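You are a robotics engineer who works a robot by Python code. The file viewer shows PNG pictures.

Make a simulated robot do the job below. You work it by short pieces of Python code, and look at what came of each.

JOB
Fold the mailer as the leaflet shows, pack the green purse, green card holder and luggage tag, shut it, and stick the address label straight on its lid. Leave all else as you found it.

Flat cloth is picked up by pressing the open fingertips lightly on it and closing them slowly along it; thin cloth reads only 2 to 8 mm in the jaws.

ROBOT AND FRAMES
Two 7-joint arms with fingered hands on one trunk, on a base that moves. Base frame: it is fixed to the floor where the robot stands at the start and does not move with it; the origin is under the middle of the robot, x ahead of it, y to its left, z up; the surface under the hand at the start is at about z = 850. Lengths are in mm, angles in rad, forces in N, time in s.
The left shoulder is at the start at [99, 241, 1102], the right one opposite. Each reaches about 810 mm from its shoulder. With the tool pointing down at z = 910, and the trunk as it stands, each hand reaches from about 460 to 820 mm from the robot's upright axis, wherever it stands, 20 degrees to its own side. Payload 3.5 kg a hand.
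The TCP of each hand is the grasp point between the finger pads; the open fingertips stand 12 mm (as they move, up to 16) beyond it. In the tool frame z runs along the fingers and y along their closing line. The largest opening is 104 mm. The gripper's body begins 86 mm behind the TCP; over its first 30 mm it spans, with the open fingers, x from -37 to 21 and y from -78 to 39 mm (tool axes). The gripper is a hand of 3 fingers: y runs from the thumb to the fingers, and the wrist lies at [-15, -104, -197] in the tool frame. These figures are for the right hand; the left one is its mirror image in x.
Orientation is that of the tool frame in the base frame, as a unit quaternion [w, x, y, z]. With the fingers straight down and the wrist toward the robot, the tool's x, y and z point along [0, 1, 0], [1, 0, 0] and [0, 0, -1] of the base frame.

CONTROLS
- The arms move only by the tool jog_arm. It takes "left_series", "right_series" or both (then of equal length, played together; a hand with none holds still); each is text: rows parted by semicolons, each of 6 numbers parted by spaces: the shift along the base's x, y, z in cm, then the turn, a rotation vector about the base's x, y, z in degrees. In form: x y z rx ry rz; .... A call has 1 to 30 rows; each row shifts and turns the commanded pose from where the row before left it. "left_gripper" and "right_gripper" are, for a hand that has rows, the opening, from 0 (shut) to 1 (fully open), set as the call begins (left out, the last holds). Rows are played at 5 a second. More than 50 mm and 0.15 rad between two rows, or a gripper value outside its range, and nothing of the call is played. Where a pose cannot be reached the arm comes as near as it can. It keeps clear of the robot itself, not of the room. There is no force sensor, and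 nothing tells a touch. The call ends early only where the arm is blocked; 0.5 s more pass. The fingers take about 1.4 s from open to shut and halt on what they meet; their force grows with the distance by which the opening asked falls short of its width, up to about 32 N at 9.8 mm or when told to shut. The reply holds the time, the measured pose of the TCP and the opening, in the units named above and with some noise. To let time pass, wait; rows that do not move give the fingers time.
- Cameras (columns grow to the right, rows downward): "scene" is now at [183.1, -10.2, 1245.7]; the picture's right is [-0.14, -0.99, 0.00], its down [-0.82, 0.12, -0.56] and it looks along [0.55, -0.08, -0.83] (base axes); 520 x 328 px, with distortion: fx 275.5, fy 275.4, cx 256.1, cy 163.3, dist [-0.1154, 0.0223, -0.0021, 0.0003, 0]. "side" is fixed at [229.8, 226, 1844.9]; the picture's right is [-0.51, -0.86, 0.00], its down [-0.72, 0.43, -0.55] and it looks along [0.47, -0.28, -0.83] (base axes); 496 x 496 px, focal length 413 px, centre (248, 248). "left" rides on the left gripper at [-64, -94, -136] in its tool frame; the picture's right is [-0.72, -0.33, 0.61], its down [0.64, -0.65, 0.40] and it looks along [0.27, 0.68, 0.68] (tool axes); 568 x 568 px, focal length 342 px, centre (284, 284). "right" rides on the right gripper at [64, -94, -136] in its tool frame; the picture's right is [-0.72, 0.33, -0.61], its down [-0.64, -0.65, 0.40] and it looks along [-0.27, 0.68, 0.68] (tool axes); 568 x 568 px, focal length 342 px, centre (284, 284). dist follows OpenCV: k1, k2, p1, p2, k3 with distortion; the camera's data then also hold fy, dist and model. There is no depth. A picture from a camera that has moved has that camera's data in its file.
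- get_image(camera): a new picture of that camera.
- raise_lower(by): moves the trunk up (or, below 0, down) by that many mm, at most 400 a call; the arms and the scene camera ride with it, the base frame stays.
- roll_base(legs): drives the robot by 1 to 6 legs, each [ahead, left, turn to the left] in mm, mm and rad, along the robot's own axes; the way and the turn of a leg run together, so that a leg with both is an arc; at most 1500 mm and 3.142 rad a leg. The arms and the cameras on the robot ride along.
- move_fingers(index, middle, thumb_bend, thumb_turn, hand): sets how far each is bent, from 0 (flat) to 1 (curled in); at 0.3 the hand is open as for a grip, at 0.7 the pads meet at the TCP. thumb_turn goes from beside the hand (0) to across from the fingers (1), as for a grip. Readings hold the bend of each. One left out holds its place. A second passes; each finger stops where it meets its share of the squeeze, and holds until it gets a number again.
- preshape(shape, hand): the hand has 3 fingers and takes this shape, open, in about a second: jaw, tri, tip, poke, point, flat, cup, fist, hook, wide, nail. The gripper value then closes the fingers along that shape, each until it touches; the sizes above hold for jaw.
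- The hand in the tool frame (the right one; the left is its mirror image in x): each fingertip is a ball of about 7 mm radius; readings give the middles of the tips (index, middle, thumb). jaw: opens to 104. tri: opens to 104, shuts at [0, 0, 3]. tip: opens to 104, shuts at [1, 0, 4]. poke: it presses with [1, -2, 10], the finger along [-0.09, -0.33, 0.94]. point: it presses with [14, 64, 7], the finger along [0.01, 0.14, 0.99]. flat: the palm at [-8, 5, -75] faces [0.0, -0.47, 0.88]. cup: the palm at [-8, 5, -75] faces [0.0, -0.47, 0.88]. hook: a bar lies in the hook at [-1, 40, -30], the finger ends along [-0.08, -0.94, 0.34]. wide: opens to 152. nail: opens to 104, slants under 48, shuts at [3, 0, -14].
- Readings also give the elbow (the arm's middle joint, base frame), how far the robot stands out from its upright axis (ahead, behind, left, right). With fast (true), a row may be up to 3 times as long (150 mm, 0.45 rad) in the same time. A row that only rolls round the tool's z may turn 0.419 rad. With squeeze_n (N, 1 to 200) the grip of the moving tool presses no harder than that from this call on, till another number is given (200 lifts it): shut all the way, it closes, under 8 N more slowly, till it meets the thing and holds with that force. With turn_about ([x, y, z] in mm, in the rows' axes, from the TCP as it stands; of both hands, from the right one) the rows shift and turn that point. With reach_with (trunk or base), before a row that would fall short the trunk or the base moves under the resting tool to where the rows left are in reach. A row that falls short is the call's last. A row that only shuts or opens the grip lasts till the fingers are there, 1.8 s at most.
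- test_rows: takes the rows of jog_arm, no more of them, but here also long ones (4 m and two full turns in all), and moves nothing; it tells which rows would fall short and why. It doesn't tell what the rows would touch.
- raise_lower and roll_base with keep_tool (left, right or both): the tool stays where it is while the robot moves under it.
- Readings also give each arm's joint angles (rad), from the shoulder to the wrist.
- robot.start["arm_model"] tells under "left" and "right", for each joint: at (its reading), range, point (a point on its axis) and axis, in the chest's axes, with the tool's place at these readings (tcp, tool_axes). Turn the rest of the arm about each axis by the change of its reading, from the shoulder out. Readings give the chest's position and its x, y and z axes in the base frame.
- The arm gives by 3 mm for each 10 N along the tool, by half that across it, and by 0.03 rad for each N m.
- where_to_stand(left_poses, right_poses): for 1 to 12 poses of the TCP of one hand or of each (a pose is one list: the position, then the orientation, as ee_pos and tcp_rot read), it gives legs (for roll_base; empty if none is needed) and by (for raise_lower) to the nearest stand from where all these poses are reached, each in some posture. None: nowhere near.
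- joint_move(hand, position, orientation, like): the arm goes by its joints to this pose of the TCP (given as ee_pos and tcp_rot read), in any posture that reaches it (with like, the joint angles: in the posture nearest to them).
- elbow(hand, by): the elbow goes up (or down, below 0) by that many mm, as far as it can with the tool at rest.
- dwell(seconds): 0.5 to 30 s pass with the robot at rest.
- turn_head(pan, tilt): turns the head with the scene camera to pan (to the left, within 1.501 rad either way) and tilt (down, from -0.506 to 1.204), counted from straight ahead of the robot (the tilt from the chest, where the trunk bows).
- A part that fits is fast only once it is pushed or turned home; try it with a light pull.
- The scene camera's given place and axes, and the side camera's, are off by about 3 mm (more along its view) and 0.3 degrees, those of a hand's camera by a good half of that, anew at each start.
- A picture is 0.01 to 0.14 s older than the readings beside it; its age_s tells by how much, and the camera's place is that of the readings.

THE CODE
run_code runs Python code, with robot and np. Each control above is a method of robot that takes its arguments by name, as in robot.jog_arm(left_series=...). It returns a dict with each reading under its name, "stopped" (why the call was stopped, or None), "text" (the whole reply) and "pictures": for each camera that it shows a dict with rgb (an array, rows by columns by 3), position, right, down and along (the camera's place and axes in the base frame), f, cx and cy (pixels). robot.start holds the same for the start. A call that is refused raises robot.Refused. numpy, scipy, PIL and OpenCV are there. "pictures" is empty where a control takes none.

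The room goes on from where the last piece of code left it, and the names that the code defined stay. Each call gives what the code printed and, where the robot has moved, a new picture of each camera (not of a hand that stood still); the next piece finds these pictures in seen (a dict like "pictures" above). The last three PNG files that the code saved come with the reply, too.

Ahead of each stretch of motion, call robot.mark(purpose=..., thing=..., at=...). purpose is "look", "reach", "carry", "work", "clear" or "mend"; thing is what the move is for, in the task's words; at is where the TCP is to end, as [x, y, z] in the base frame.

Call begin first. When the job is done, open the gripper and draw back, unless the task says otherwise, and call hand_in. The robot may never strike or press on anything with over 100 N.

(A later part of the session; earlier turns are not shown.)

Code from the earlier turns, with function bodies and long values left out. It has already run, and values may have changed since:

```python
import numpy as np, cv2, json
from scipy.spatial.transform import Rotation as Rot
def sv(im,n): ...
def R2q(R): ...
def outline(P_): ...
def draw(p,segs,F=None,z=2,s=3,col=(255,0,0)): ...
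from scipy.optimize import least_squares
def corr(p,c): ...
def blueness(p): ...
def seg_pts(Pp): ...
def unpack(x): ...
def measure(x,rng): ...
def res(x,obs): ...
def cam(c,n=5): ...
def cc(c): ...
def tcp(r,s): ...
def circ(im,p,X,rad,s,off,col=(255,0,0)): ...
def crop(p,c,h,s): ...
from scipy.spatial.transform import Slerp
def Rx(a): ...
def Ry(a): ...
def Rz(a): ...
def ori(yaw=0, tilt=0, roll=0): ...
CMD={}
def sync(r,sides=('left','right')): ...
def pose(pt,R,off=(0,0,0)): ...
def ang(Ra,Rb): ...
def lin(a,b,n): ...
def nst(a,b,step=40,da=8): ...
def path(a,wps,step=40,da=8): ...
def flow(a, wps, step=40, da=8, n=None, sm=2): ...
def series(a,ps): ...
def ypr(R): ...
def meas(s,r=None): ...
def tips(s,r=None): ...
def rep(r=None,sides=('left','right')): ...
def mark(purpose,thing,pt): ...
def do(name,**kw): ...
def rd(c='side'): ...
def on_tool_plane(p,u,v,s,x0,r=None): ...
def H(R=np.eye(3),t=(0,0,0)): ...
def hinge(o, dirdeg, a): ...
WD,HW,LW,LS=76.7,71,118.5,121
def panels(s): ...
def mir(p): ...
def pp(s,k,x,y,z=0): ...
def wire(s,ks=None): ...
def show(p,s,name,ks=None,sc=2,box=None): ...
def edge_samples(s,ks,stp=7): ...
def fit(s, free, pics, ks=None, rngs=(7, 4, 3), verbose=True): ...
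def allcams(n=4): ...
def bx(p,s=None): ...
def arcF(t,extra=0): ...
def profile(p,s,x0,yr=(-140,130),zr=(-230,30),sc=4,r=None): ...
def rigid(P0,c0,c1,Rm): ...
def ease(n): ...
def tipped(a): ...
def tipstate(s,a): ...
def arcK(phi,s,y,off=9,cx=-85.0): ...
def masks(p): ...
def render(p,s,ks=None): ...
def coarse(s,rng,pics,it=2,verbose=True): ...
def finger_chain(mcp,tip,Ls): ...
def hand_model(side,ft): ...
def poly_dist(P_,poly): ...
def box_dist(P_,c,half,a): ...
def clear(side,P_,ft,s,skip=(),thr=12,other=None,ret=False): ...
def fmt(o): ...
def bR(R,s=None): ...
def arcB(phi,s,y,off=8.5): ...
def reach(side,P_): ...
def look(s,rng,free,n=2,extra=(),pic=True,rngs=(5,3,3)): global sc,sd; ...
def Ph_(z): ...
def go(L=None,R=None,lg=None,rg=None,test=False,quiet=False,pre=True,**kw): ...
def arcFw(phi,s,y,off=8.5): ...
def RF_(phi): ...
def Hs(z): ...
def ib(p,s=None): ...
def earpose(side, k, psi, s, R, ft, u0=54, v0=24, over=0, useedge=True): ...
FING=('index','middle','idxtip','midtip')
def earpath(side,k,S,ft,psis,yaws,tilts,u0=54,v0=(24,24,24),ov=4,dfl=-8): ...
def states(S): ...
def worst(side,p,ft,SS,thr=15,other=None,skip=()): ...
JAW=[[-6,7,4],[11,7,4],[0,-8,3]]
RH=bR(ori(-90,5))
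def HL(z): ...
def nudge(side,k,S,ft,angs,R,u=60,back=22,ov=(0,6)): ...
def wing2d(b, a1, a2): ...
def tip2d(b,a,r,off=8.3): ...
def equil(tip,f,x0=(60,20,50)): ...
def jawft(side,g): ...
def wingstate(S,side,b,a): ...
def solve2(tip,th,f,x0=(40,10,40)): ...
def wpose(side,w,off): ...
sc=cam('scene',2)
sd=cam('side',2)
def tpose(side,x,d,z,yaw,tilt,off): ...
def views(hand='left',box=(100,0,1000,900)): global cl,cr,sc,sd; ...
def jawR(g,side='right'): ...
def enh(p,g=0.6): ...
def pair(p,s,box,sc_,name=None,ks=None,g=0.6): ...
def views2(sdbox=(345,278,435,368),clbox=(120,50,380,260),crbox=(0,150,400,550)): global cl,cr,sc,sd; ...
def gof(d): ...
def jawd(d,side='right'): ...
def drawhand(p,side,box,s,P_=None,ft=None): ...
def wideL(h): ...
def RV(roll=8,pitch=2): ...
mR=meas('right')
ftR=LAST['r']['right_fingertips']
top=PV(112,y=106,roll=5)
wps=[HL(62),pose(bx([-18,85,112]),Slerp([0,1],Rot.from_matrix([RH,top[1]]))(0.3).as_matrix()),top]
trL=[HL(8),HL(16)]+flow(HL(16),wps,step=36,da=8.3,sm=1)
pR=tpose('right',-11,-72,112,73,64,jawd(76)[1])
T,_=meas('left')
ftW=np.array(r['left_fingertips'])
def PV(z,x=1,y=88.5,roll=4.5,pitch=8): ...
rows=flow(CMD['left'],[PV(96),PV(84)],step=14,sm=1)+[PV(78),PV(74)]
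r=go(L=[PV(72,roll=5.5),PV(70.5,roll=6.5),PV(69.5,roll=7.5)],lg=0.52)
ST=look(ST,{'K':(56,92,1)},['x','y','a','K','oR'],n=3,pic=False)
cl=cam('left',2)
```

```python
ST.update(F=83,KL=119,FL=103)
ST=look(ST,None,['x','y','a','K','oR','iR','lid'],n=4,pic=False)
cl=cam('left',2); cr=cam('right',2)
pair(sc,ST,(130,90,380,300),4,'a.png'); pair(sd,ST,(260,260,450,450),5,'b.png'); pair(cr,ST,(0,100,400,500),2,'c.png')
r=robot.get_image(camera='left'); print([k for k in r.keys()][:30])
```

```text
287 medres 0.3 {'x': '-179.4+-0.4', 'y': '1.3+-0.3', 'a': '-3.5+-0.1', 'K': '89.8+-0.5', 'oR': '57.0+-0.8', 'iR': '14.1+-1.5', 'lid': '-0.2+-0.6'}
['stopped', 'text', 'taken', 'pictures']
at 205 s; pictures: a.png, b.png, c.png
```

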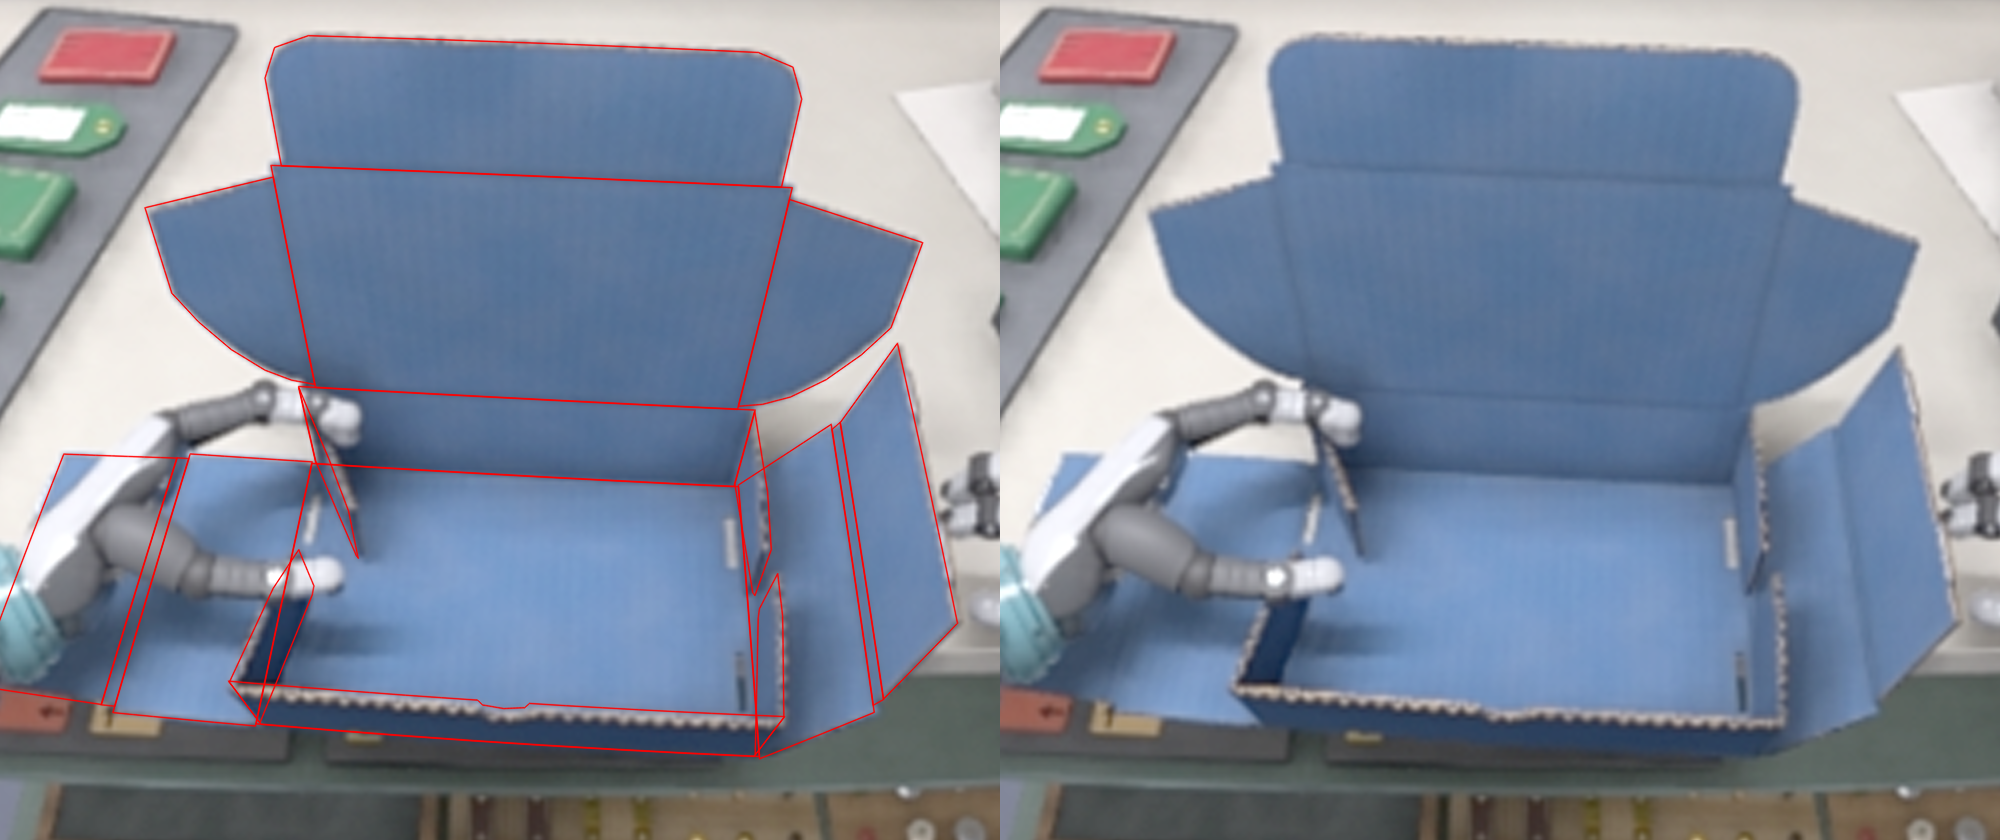

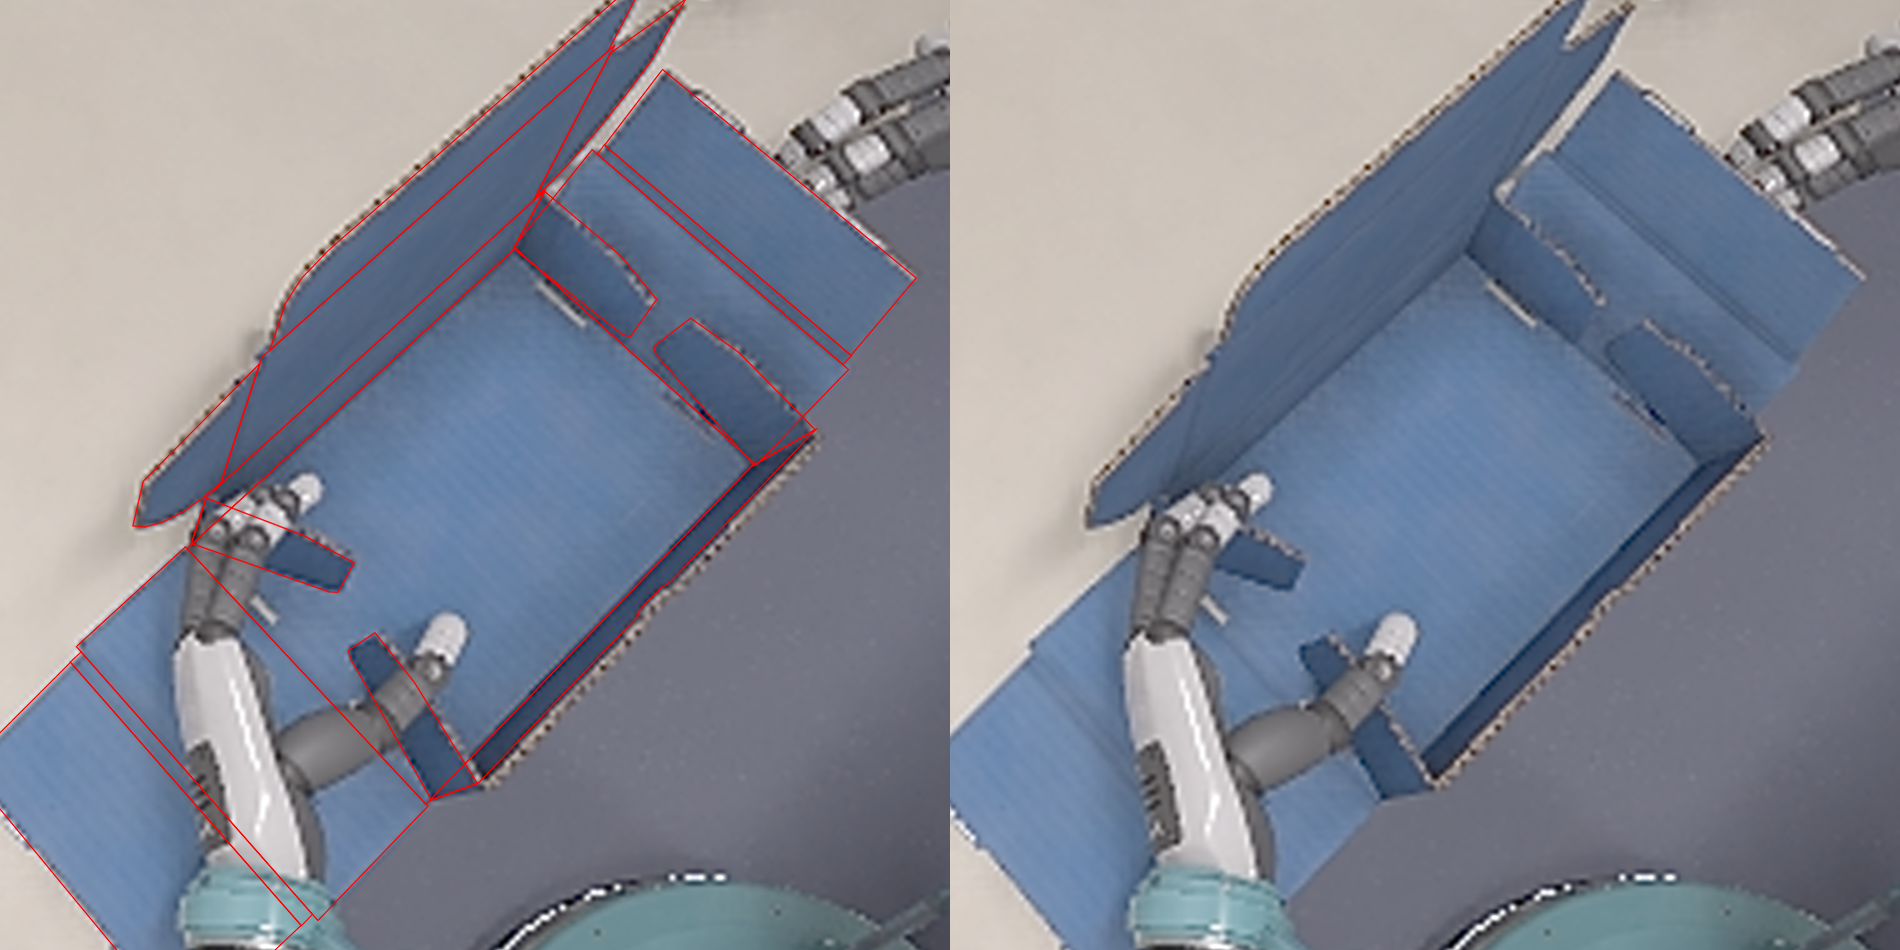

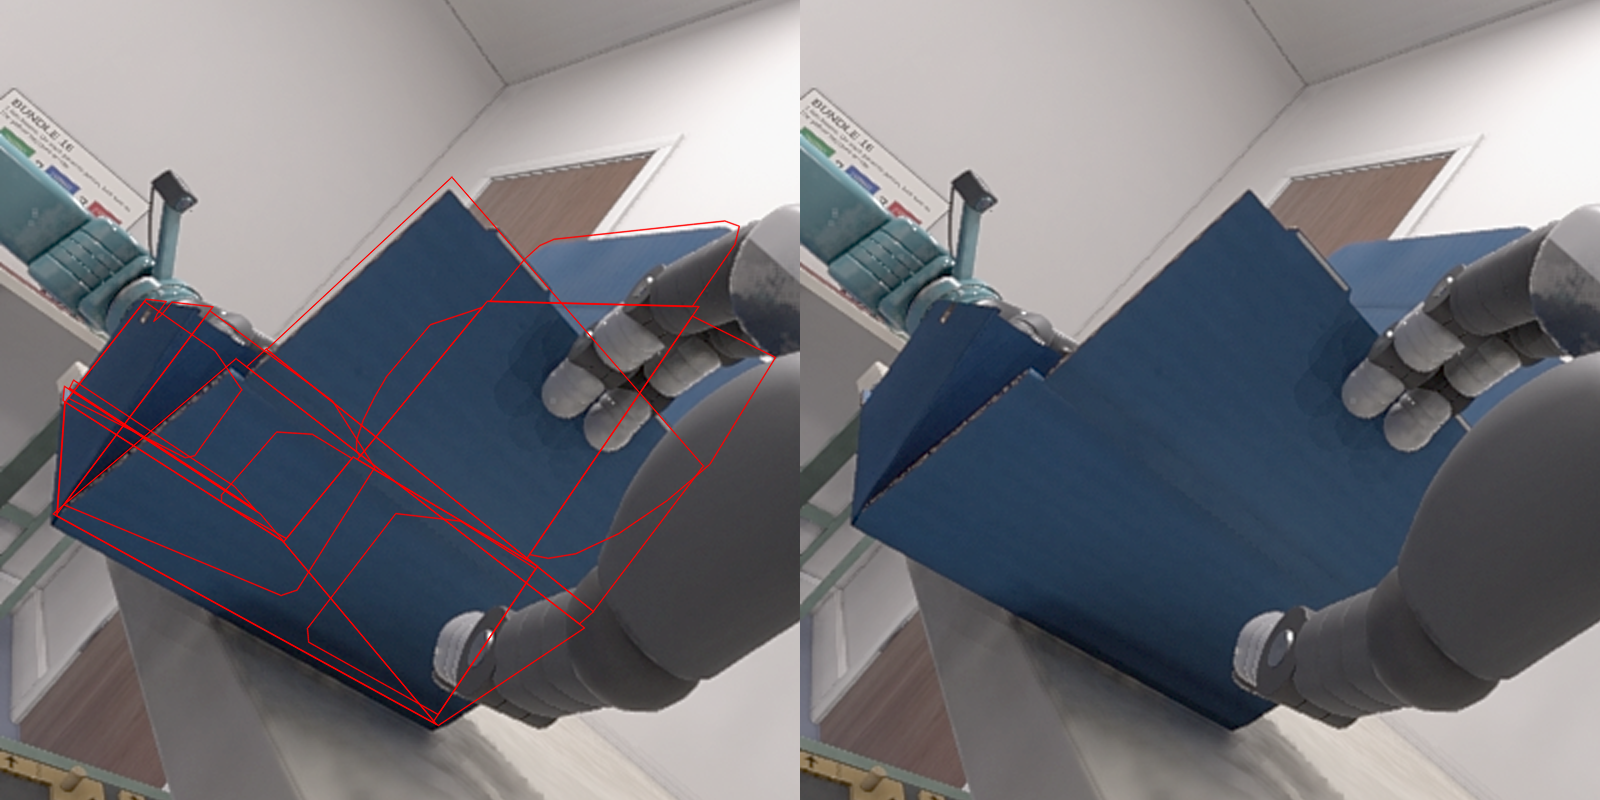

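```python
T,_=meas('right'); CMD['right']=(T.copy(),CMD['right'][1])
ST.update(F=82,KL=116,FL=102,oR=59,sR=10,iR=10)
fj=jawd(76); print(ib(tips('right')))
roll=[tpose('right',0,-52,116,75,64,fj[1]),tpose('right',3,-27,121,76,65,fj[1]),tpose('right',5,-3,123,77,65,fj[1]),tpose('right',-12,-15,56,79,62,fj[2])]
roll+=[tpose('right',x,dd,z,yw,tl,fj[2]) for x,dd,z,yw,tl in((-11,-11,57,80,56),(-10,-10.5,57,82,49),(-9,-10,56,83,42),(-8,-9.8,55,84,35),(-8,-9.6,54,85,28))]
for p in roll:
    tp=ib(p[0]+fj@p[1].T); t=np.array([tp[0][1]+LS,tp[0][2]])
    so=least_squares(lambda x:tip2d(90,x[0],x[1])-t,[60,50]).x
    print(tp.round(0).tolist(),so.round(0),fmt(clear('right',p,fj,wingstate(ST,'right',90,max(so[0],0)),thr=20,skip=[(a,b) for a in('iR','oR','sR','FR','KR') for b in FING+('thumb','thtip')])))
piv=tips('left')[1]; pL=rigid(CMD['left'],piv,piv,bR(Ry(-2.5))@bR(np.eye(3)).T); print(pL[0]-CMD['left'][0])
mark('work','mailer right side wall',roll[-1][0])
r=go(L=lin(CMD['left'],pL,3),R=roll); tp=ib(tips('right')); print(tp,r['left_fingertips'])
so=least_squares(lambda x:tip2d(90,x[0],x[1])-np.array([tp[0][1]+LS,tp[0][2]]),[60,50]).x; print(so)
ST=wingstate(ST,'right',90,so[0]); ST.update(FR=90,KR=90,F=85)
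ST=look(ST,None,['x','y','a','K','lid'],n=3,pic=False)
cl=cam('left',2); cr=cam('right',2)
pair(sc,ST,(130,90,380,300),4,'a.png'); pair(cl,ST,(300,300,568,568),3,'b.png'); pair(cr,ST,(0,150,420,568),2,'c.png')
```

```text
[[ -12.5 -192.9  110.1]
 [   4.8 -197.3  110.3]
 [ -14.4 -227.5   41.7]]
[[-17.0, -168.0, 116.0], [0.0, -173.0, 116.0], [-20.0, -203.0, 48.0]] [-43.  57.] 
[[-14.0, -144.0, 121.0], [3.0, -148.0, 121.0], [-16.0, -177.0, 52.0]] [-18.  45.] 
[[-12.0, -120.0, 123.0], [5.0, -124.0, 123.0], [-13.0, -153.0, 54.0]] [12. 42.] 
[[-11.0, -99.0, 123.0], [6.0, -103.0, 123.0], [-12.0, -136.0, 56.0]] [35. 46.] 
[[-9.0, -89.0, 120.0], [8.0, -92.0, 120.0], [-11.0, -132.0, 57.0]] [46. 49.] 
[[-9.0, -81.0, 114.0], [8.0, -83.0, 114.0], [-10.0, -131.0, 57.0]] [56. 50.] 
[[-8.0, -74.0, 106.0], [9.0, -76.0, 107.0], [-9.0, -131.0, 56.0]] [67. 51.] 
[[-7.0, -68.0, 98.0], [10.0, -70.0, 98.0], [-8.0, -131.0, 55.0]] [77. 52.] 
[[-8.0, -63.0, 89.0], [9.0, -64.0, 89.0], [-8.0, -131.0, 54.0]] [87. 54.] 
[ 0.3 -0.  -2.4]
left T [-172.    91.2   72.2] ypr [-51.5  50.8 -77.6] err [-0.2 -0.   5.1] aerr [0.  0.4 0.1] gap 76.0 bend [0.4, 0.39, 0.43, 0.94]
   tips [[-128.2, 85.6, 85.3], [-124.7, 87.3, 71.3], [-213.8, 86.9, 73.6]] q [0.07, 0.62, -0.428, 1.831, 2.229, -0.447, -0.358]
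right T [-189.9  -96.4   75.3] ypr [81.  27.9 -0.1] err [0.5 0.3 0.3] aerr [-0.1 -0.1 -0.4] gap 61.9 bend [0.46, 0.46, 0.47, 1.0]
   tips [[-190.6, -59.7, 89.8], [-171.8, -61.8, 90.2], [-194.1, -128.5, 54.1]] q [1.691, 0.977, -2.154, 1.96, -0.042, 0.337, 1.199]
[[  -7.4  -61.5   89.8]
 [  11.5  -62.5   90.2]
 [  -6.7 -130.5   54.1]] [[-6.2, 45.5, 3.6], [8.3, 46.6, 3.9], [-9.0, -40.8, 4.1]]
[86.7 55.2]
321 medres 0.31 {'x': '-179.5+-0.4', 'y': '0.8+-0.2', 'a': '-3.6+-0.1', 'K': '88.9+-0.5', 'lid': '-0.8+-0.6'}
at 207 s; pictures: scene, right, side, a.png, b.png, c.png
```

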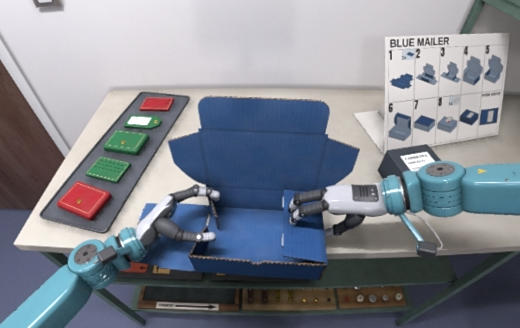

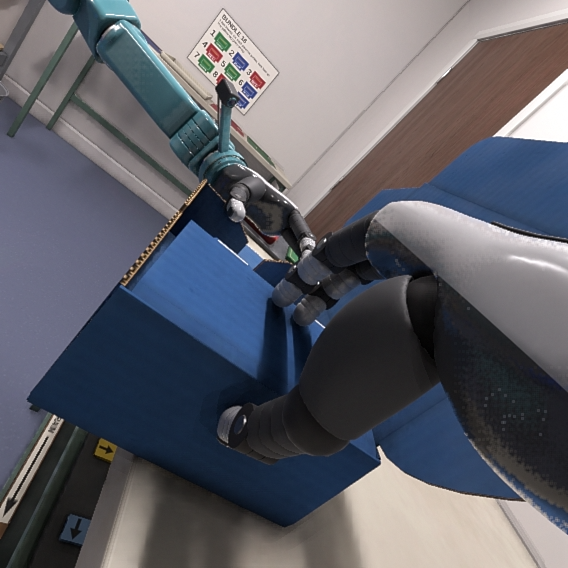

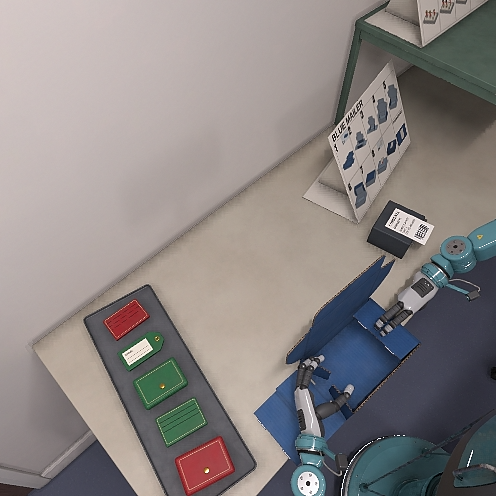

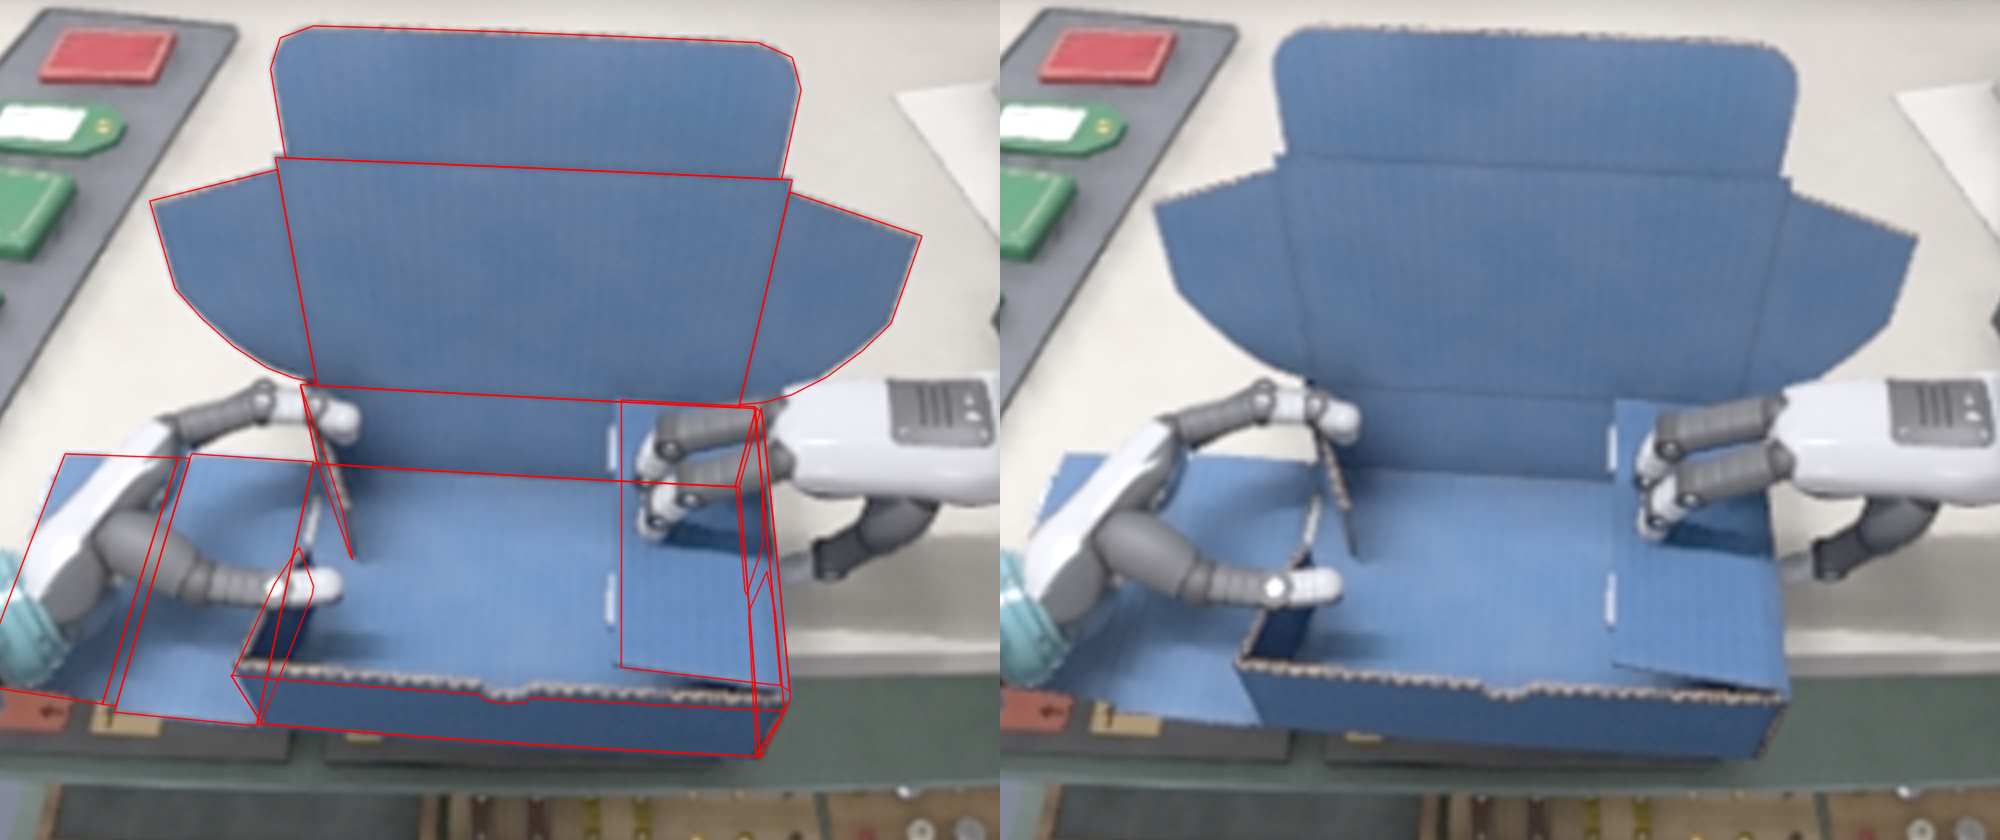

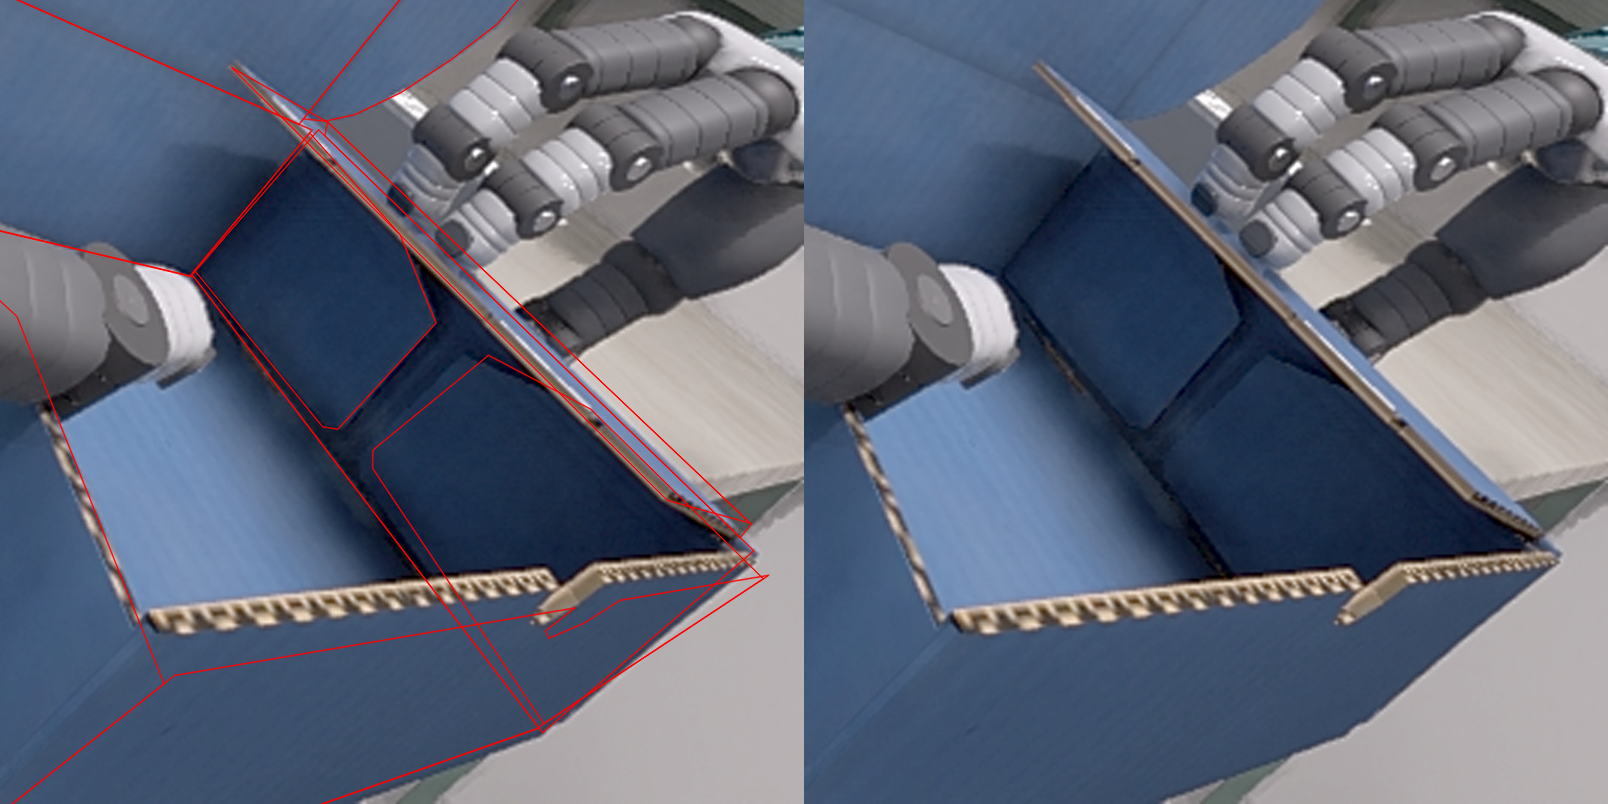

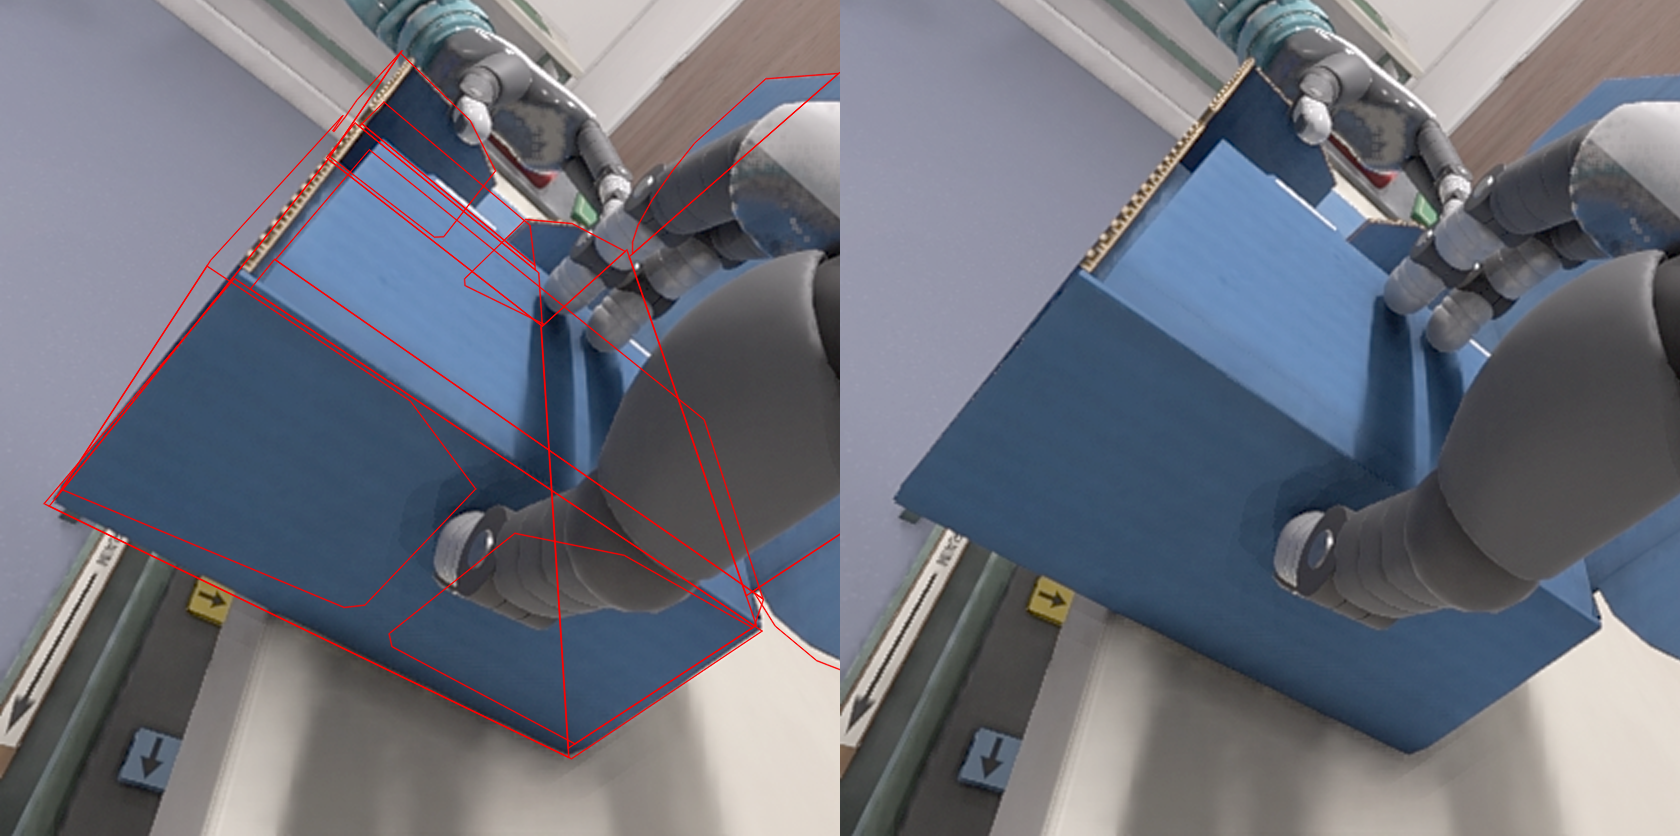

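```python
ST.update(F=89)
def ideal(side,a,r_,zt,x=-8,yaw=86,dt=-9.2):
    t=tip2d(90,a,r_); th=np.array([dt,zt]); v=t-th; d=np.linalg.norm(v); tl=np.degrees(np.arctan2(v[1],v[0]))
    return tpose(side,x,th[0],th[1],yaw,tl,jawd(d,side)[2]),d,tl
def check(side,p,d):
    fj=jawd(d,side); tp=ib(p[0]+fj@p[1].T); sg=1 if side=='right' else -1
    t=np.array([sg*tp[0][1]+LS,tp[0][2]]); th=np.array([sg*tp[2][1]+LS,tp[2][2]])
    bt=min(90,np.degrees(np.arctan2(th[1]-1.2,-th[0])+np.arcsin(8.7/np.hypot(th[0],th[1]-1.2))))
    so=least_squares(lambda x:tip2d(bt,x[0],x[1])-t,[130,50]).x
    s=wingstate(ST,side,bt,so[0])
    print('  tips',t.round(0),th.round(0),'b,a,r',round(bt),so.round(0),fmt(clear(side,p,fj,s,thr=12,skip=[(a,b) for a in('iR','oR','FR','KR','iL','oL','FL','KL') for b in('idxtip','midtip','thtip')])))
steps=[(67,[(100,48,53),(112,47,52),(124,46,51),(135,45,50)]),(52,[(146,44,48),(156,42,46),(165,40,44)]),(36,[(173,39,43),(180,38,42)])]
for d,ls in steps:
    print(d)
    for a,r_,zt in ls:
        p,di,tl=ideal('right',a,r_,zt); print(a,round(di),round(tl),end=''); check('right',p,d)
```

```text
67
100 68 21  tips [54. 77.] [-9. 53.] b,a,r 90 [101.  48.] sR/thtip:11.9
112 64 14  tips [55. 67.] [-11.  52.] b,a,r 88 [113.  52.] sR/thtip:10.7
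124 59 7  tips [53. 58.] [-13.  51.] b,a,r 85 [123.  57.] sR/thtip:8.5 oR/thumb:9.1 sR/thumb:9.1
135 53 0  tips [51. 49.] [-16.  50.] b,a,r 82 [132.  61.] oR/thumb:5.4 sR/thumb:5.4 sR/thtip:5.4 iR/thumb:10.7
52
146 48 -6  tips [41. 43.] [-11.  48.] b,a,r 87 [144.  50.] oR/thumb:6.8 sR/thumb:6.8 sR/thtip:8.1
156 41 -9  tips [37. 38.] [-15.  47.] b,a,r 83 [149.  54.] oR/thumb:3.3 sR/thumb:3.3 sR/thtip:5.5 iR/thumb:9.4
165 35 -10  tips [34. 35.] [-17.  46.] b,a,r 79 [153.  56.] oR/thumb:0.7 sR/thumb:0.7 sR/thtip:3.3 iR/thumb:6.5
36
173 30 -14  tips [23. 35.] [-12.  44.] b,a,r 85 [166.  45.] oR/thumb:3.8 sR/thumb:3.8 sR/thtip:7.4 iR/thumb:9.9
180 25 -16  tips [21. 33.] [-14.  43.] b,a,r 83 [168.  46.] oR/thumb:1.4 sR/thumb:1.4 sR/thtip:5.2 iR/thumb:7.4
at 207 s; pictures: none, as the robot has not moved
```

```python
steps=[(66,[(100,47,53,-9.5),(112,46,52,-9),(124,45,51,-8),(134,44,50,-7)]),(51,[(146,43,48,-8.5),(155,42,46,-7.5),(163,40,44,-6.5)])]
for d,ls in steps:
    rows=[ideal('right',a,r_,zt,dt=dt)[0] for a,r_,zt,dt in ls]
    mark('work','mailer right inner wall',rows[-1][0])
    r=go(R=rows,rg=gof(d),quiet=True); tp=ib(tips('right')); print(tp.round(1).tolist(),r['right_finger_gap'])
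rep(r)
def wfit(side='right'):
    tp=ib(tips(side)); sg=1 if side=='right' else -1
    t=np.array([sg*tp[:2,1].min()+LS if sg>0 else -tp[:2,1].max()+LS,tp[0][2]]); th=np.array([sg*tp[2][1]+LS,tp[2][2]])
    bt=min(90,np.degrees(np.arctan2(th[1]-1.2,-th[0])+np.arcsin(8.7/np.hypot(th[0],th[1]-1.2))))
    so=least_squares(lambda x:tip2d(bt,x[0],x[1])-t,[130,50]).x; print('wing',round(bt,1),so.round(1)); return bt,so[0]
ST=wingstate(ST,'right',*wfit())
ST=look(ST,None,['x','y','a','K','lid'],n=3,pic=False)
cl=cam('left',2); cr=cam('right',2)
pair(sc,ST,(130,90,380,300),4,'a.png'); pair(cl,ST,(300,300,568,568),3,'b.png'); pair(cr,ST,(0,150,420,568),2,'c.png')
```

```text
[[-9.5, -76.2, 52.8], [7.6, -75.7, 54.6], [-7.6, -128.0, 52.5]] 38.9
[[-10.4, -80.6, 37.2], [6.9, -79.0, 36.6], [-8.2, -133.7, 48.3]] 45.0
left T [-171.8   91.8   72.9] ypr [-52.3  51.5 -77.5] err [0.  0.6 5.8] aerr [-0.   0.3  0.1] gap 76.9 bend [0.4, 0.39, 0.42, 0.94]
   tips [[-128.0, 86.3, 86.2], [-124.1, 88.4, 72.1], [-214.7, 87.6, 74.1]] q [0.066, 0.614, -0.426, 1.826, 2.229, -0.452, -0.363]
right T [-192.3 -108.7   46.1] ypr [82.1 -9.8 -0.2] err [0.5 0.  1.6] aerr [-0.2 -0.2 -0.3] gap 45.0 bend [0.52, 0.5, 0.55, 1.0]
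   tips [[-194.9, -79.0, 37.2], [-177.5, -78.6, 36.6], [-196.1, -132.1, 48.3]] q [2.135, 0.435, -2.555, 1.976, -1.115, 0.26, 2.7]
wing 85.2 [147.2  54.7]
263 medres 0.3 {'x': '-180.9+-0.4', 'y': '6.8+-0.2', 'a': '-3.0+-0.1', 'K': '89.0+-0.5', 'lid': '-1.2+-0.6'}
at 211 s; pictures: scene, right, side, a.png, b.png, c.png
```

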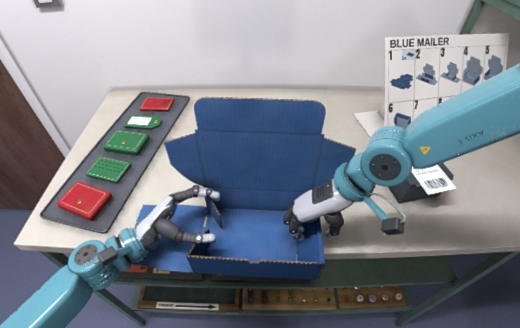

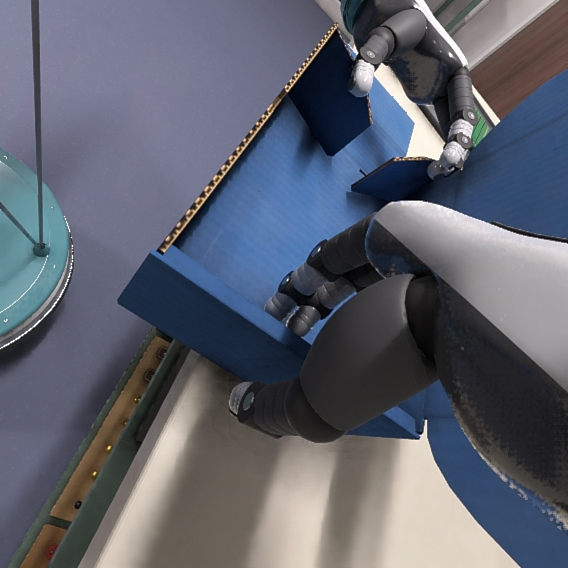

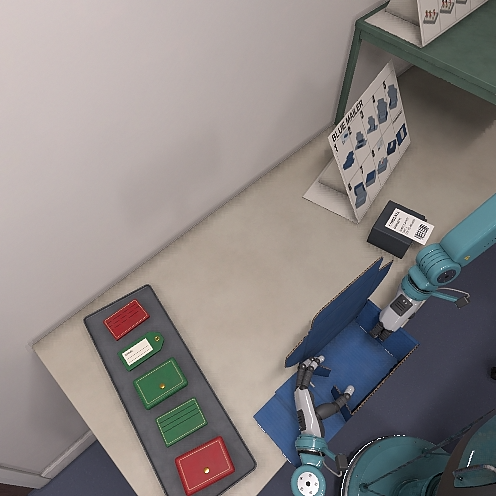

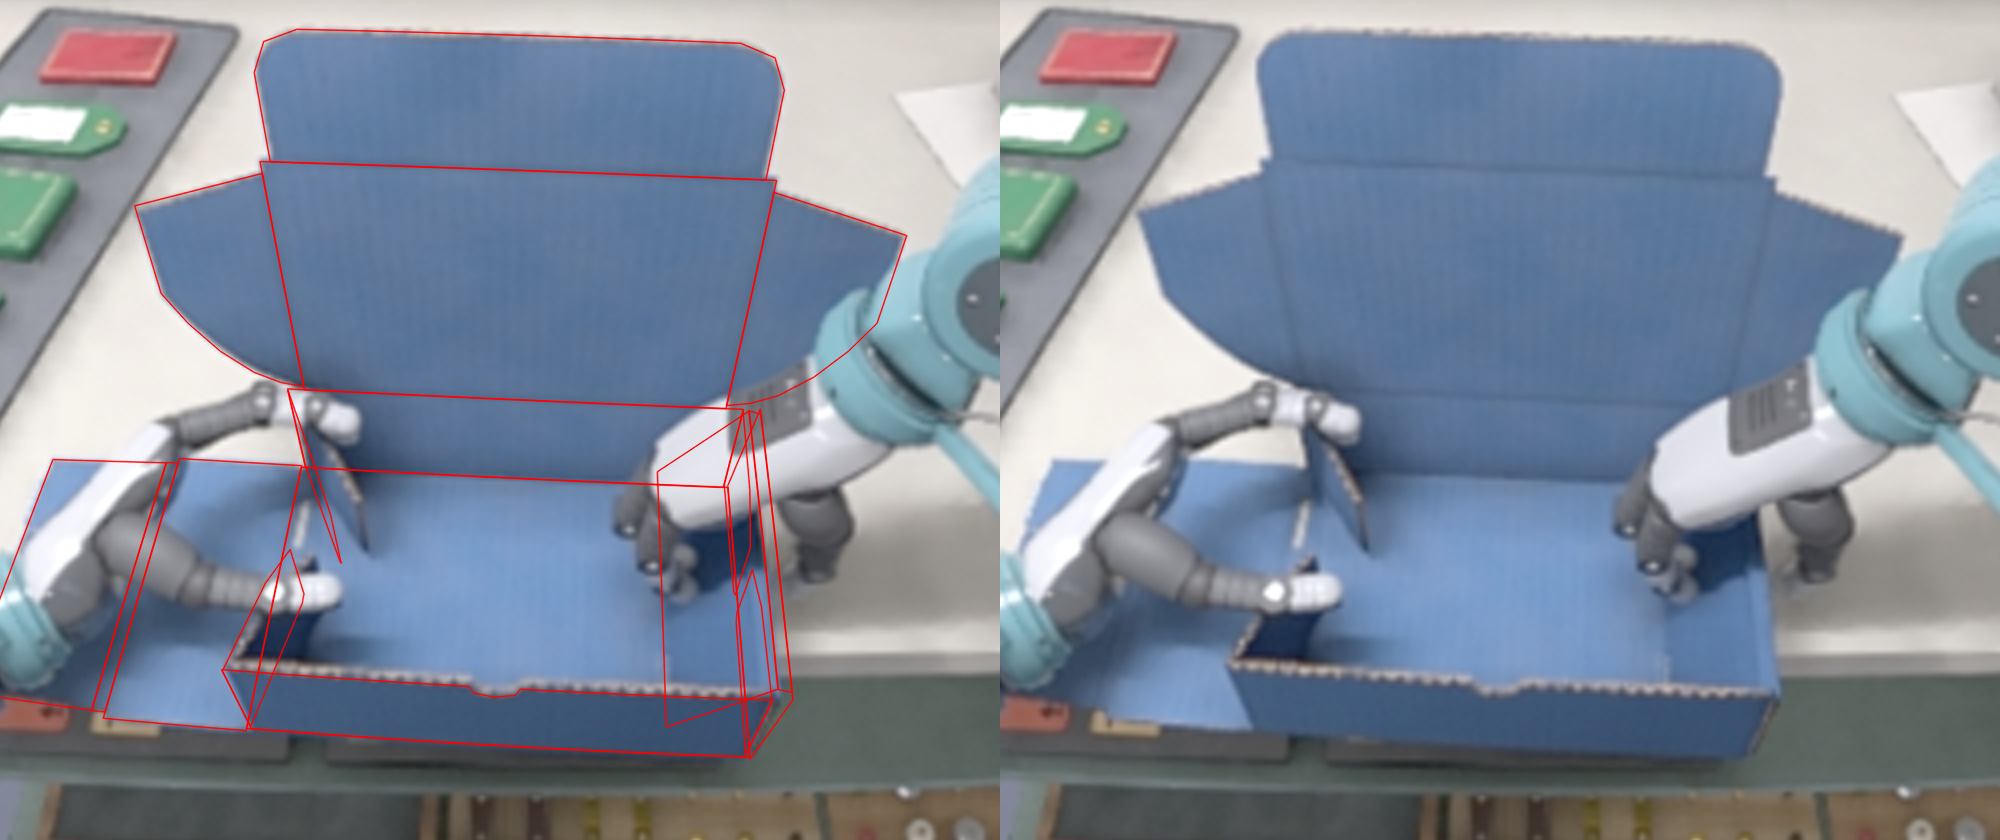

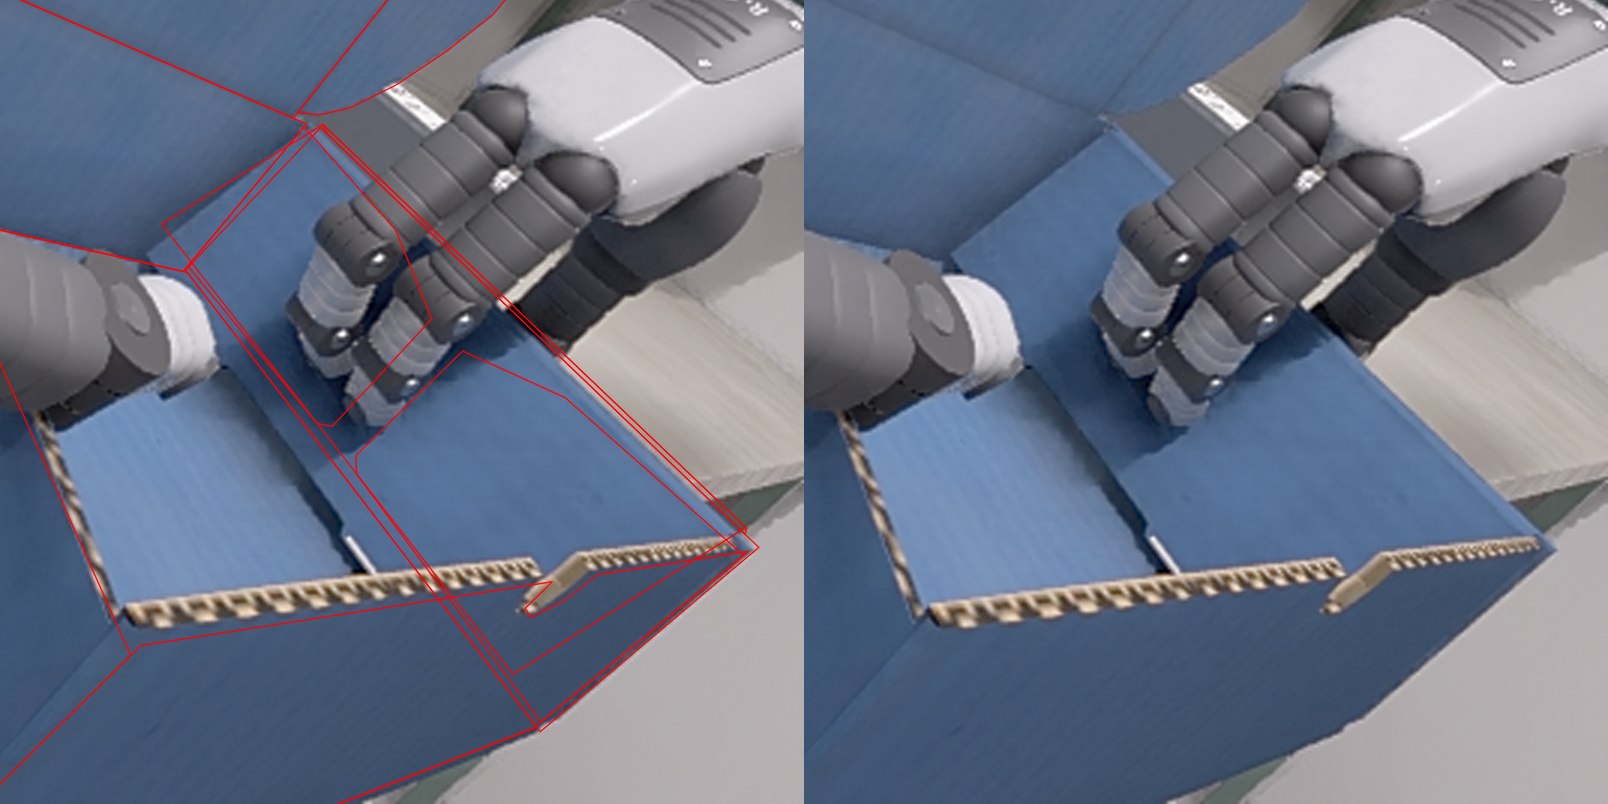

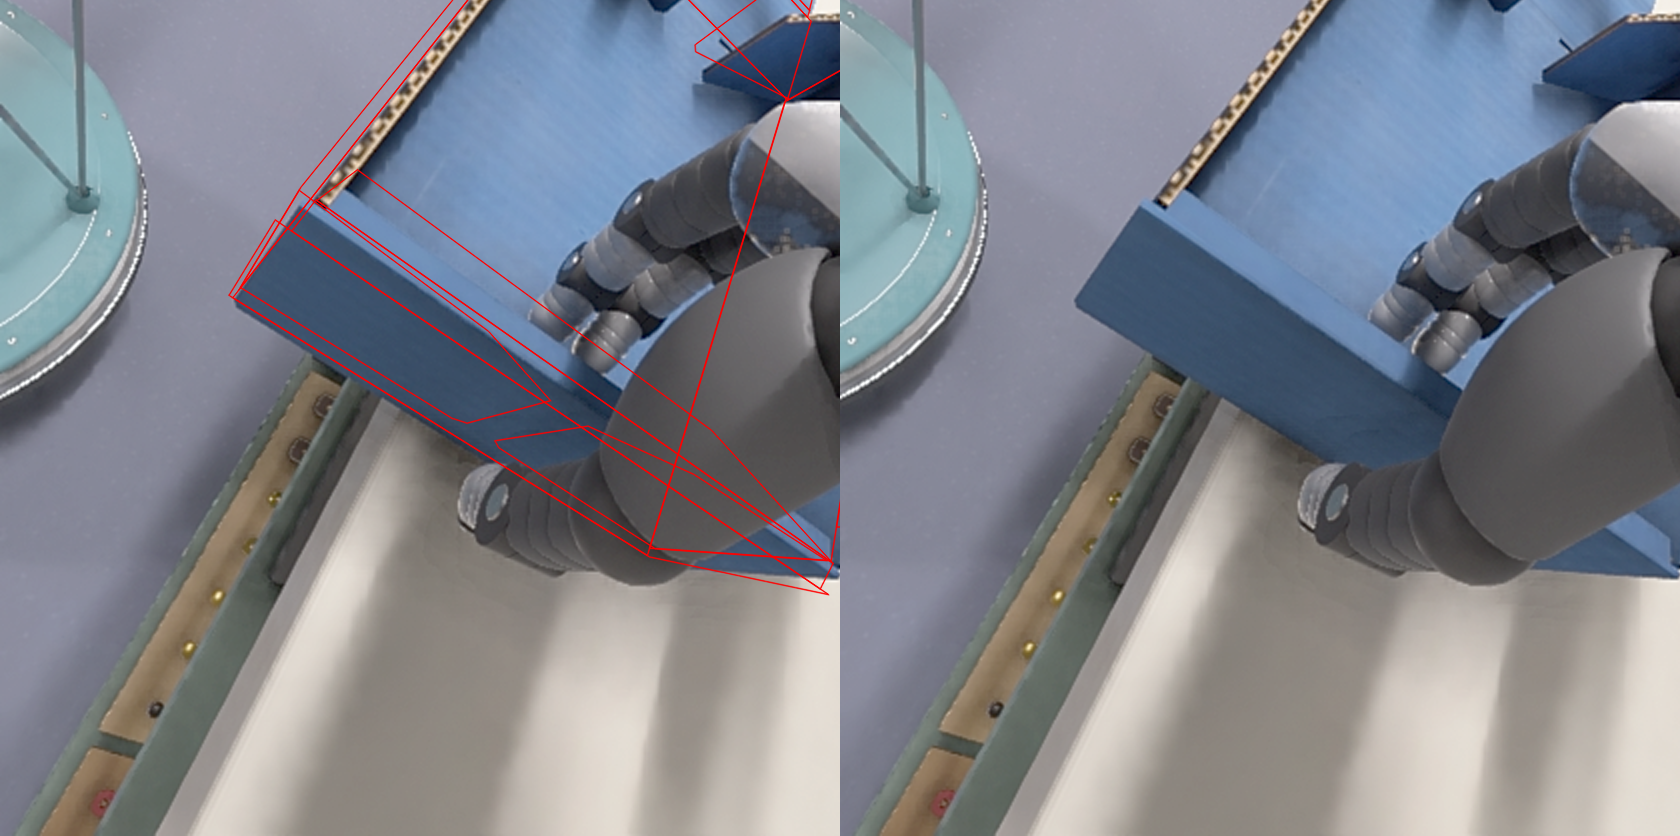

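```python
T,Rm_=meas('right'); print(ib(T))
pC=pose(bx([-8,-117.0,39]),bR(ori(88,-9)))
pC=(pC[0]-(T-CMD['right'][0])*np.array([0.7,0.7,0]),pC[1])
mark('work','mailer right inner wall',pC[0])
r=go(R=lin(CMD['right'],pC,2),quiet=True); print(ib(tips('right')).round(1).tolist())
r=go(R=[pC,(pC[0]+[0,0,-1],pC[1]),(pC[0]+[0,0,-2],pC[1])],rg=0,squeeze_n=22); print(ib(tips('right')).round(1).tolist(),r['text'][:200])
ST=wingstate(ST,'right',90,180)
ST=look(ST,None,['x','y','a','K','lid'],n=3,pic=False)
cl=cam('left',2); cr=cam('right',2)
pair(sc,ST,(130,90,380,300),4,'a.png'); pair(cl,ST,(300,300,568,568),3,'b.png'); pair(cr,ST,(80,200,450,500),2,'c.png')
```

```text
[  -5.4 -115.9   46.1]
[[-10.5, -91.7, 32.3], [5.8, -93.6, 33.1], [-6.7, -143.7, 42.3]]
right T [-193.7 -111.5   39.2] ypr [84.8 -8.8 -0.3] err [ 1.6 -1.8  2.2] aerr [ 0.2 -0.3 -0.2] gap 22.0 bend [0.59, 0.57, 0.67, 1.0]
   tips [[-197.0, -88.9, 32.1], [-180.3, -90.2, 32.1], [-194.8, -122.1, 39.3]] q [2.093, 0.476, -2.524, 1.969, -1.117, 0.284, 2.616]
[[-11.1, -96.4, 32.1], [5.7, -96.8, 32.1], [-7.2, -129.5, 39.3]] clock: 214.2
left_ee_pos: [360.3, -76.8, 923.0]
left_tcp_rot: [0.549, 0.515, 0.551, -0.36]
left_finger_gap: 76.9
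left_shape: wide
left_bend: [0.4, 0.39, 0.42, 0.94]
left_fingertips: [[-6.2, 45.5, 3.6]
253 medres 0.3 {'x': '-182.0+-0.5', 'y': '5.9+-0.3', 'a': '-3.4+-0.1', 'K': '89.0+-0.5', 'lid': '-1.4+-0.6'}
at 214 s; pictures: scene, right, side, a.png, b.png, c.png
```

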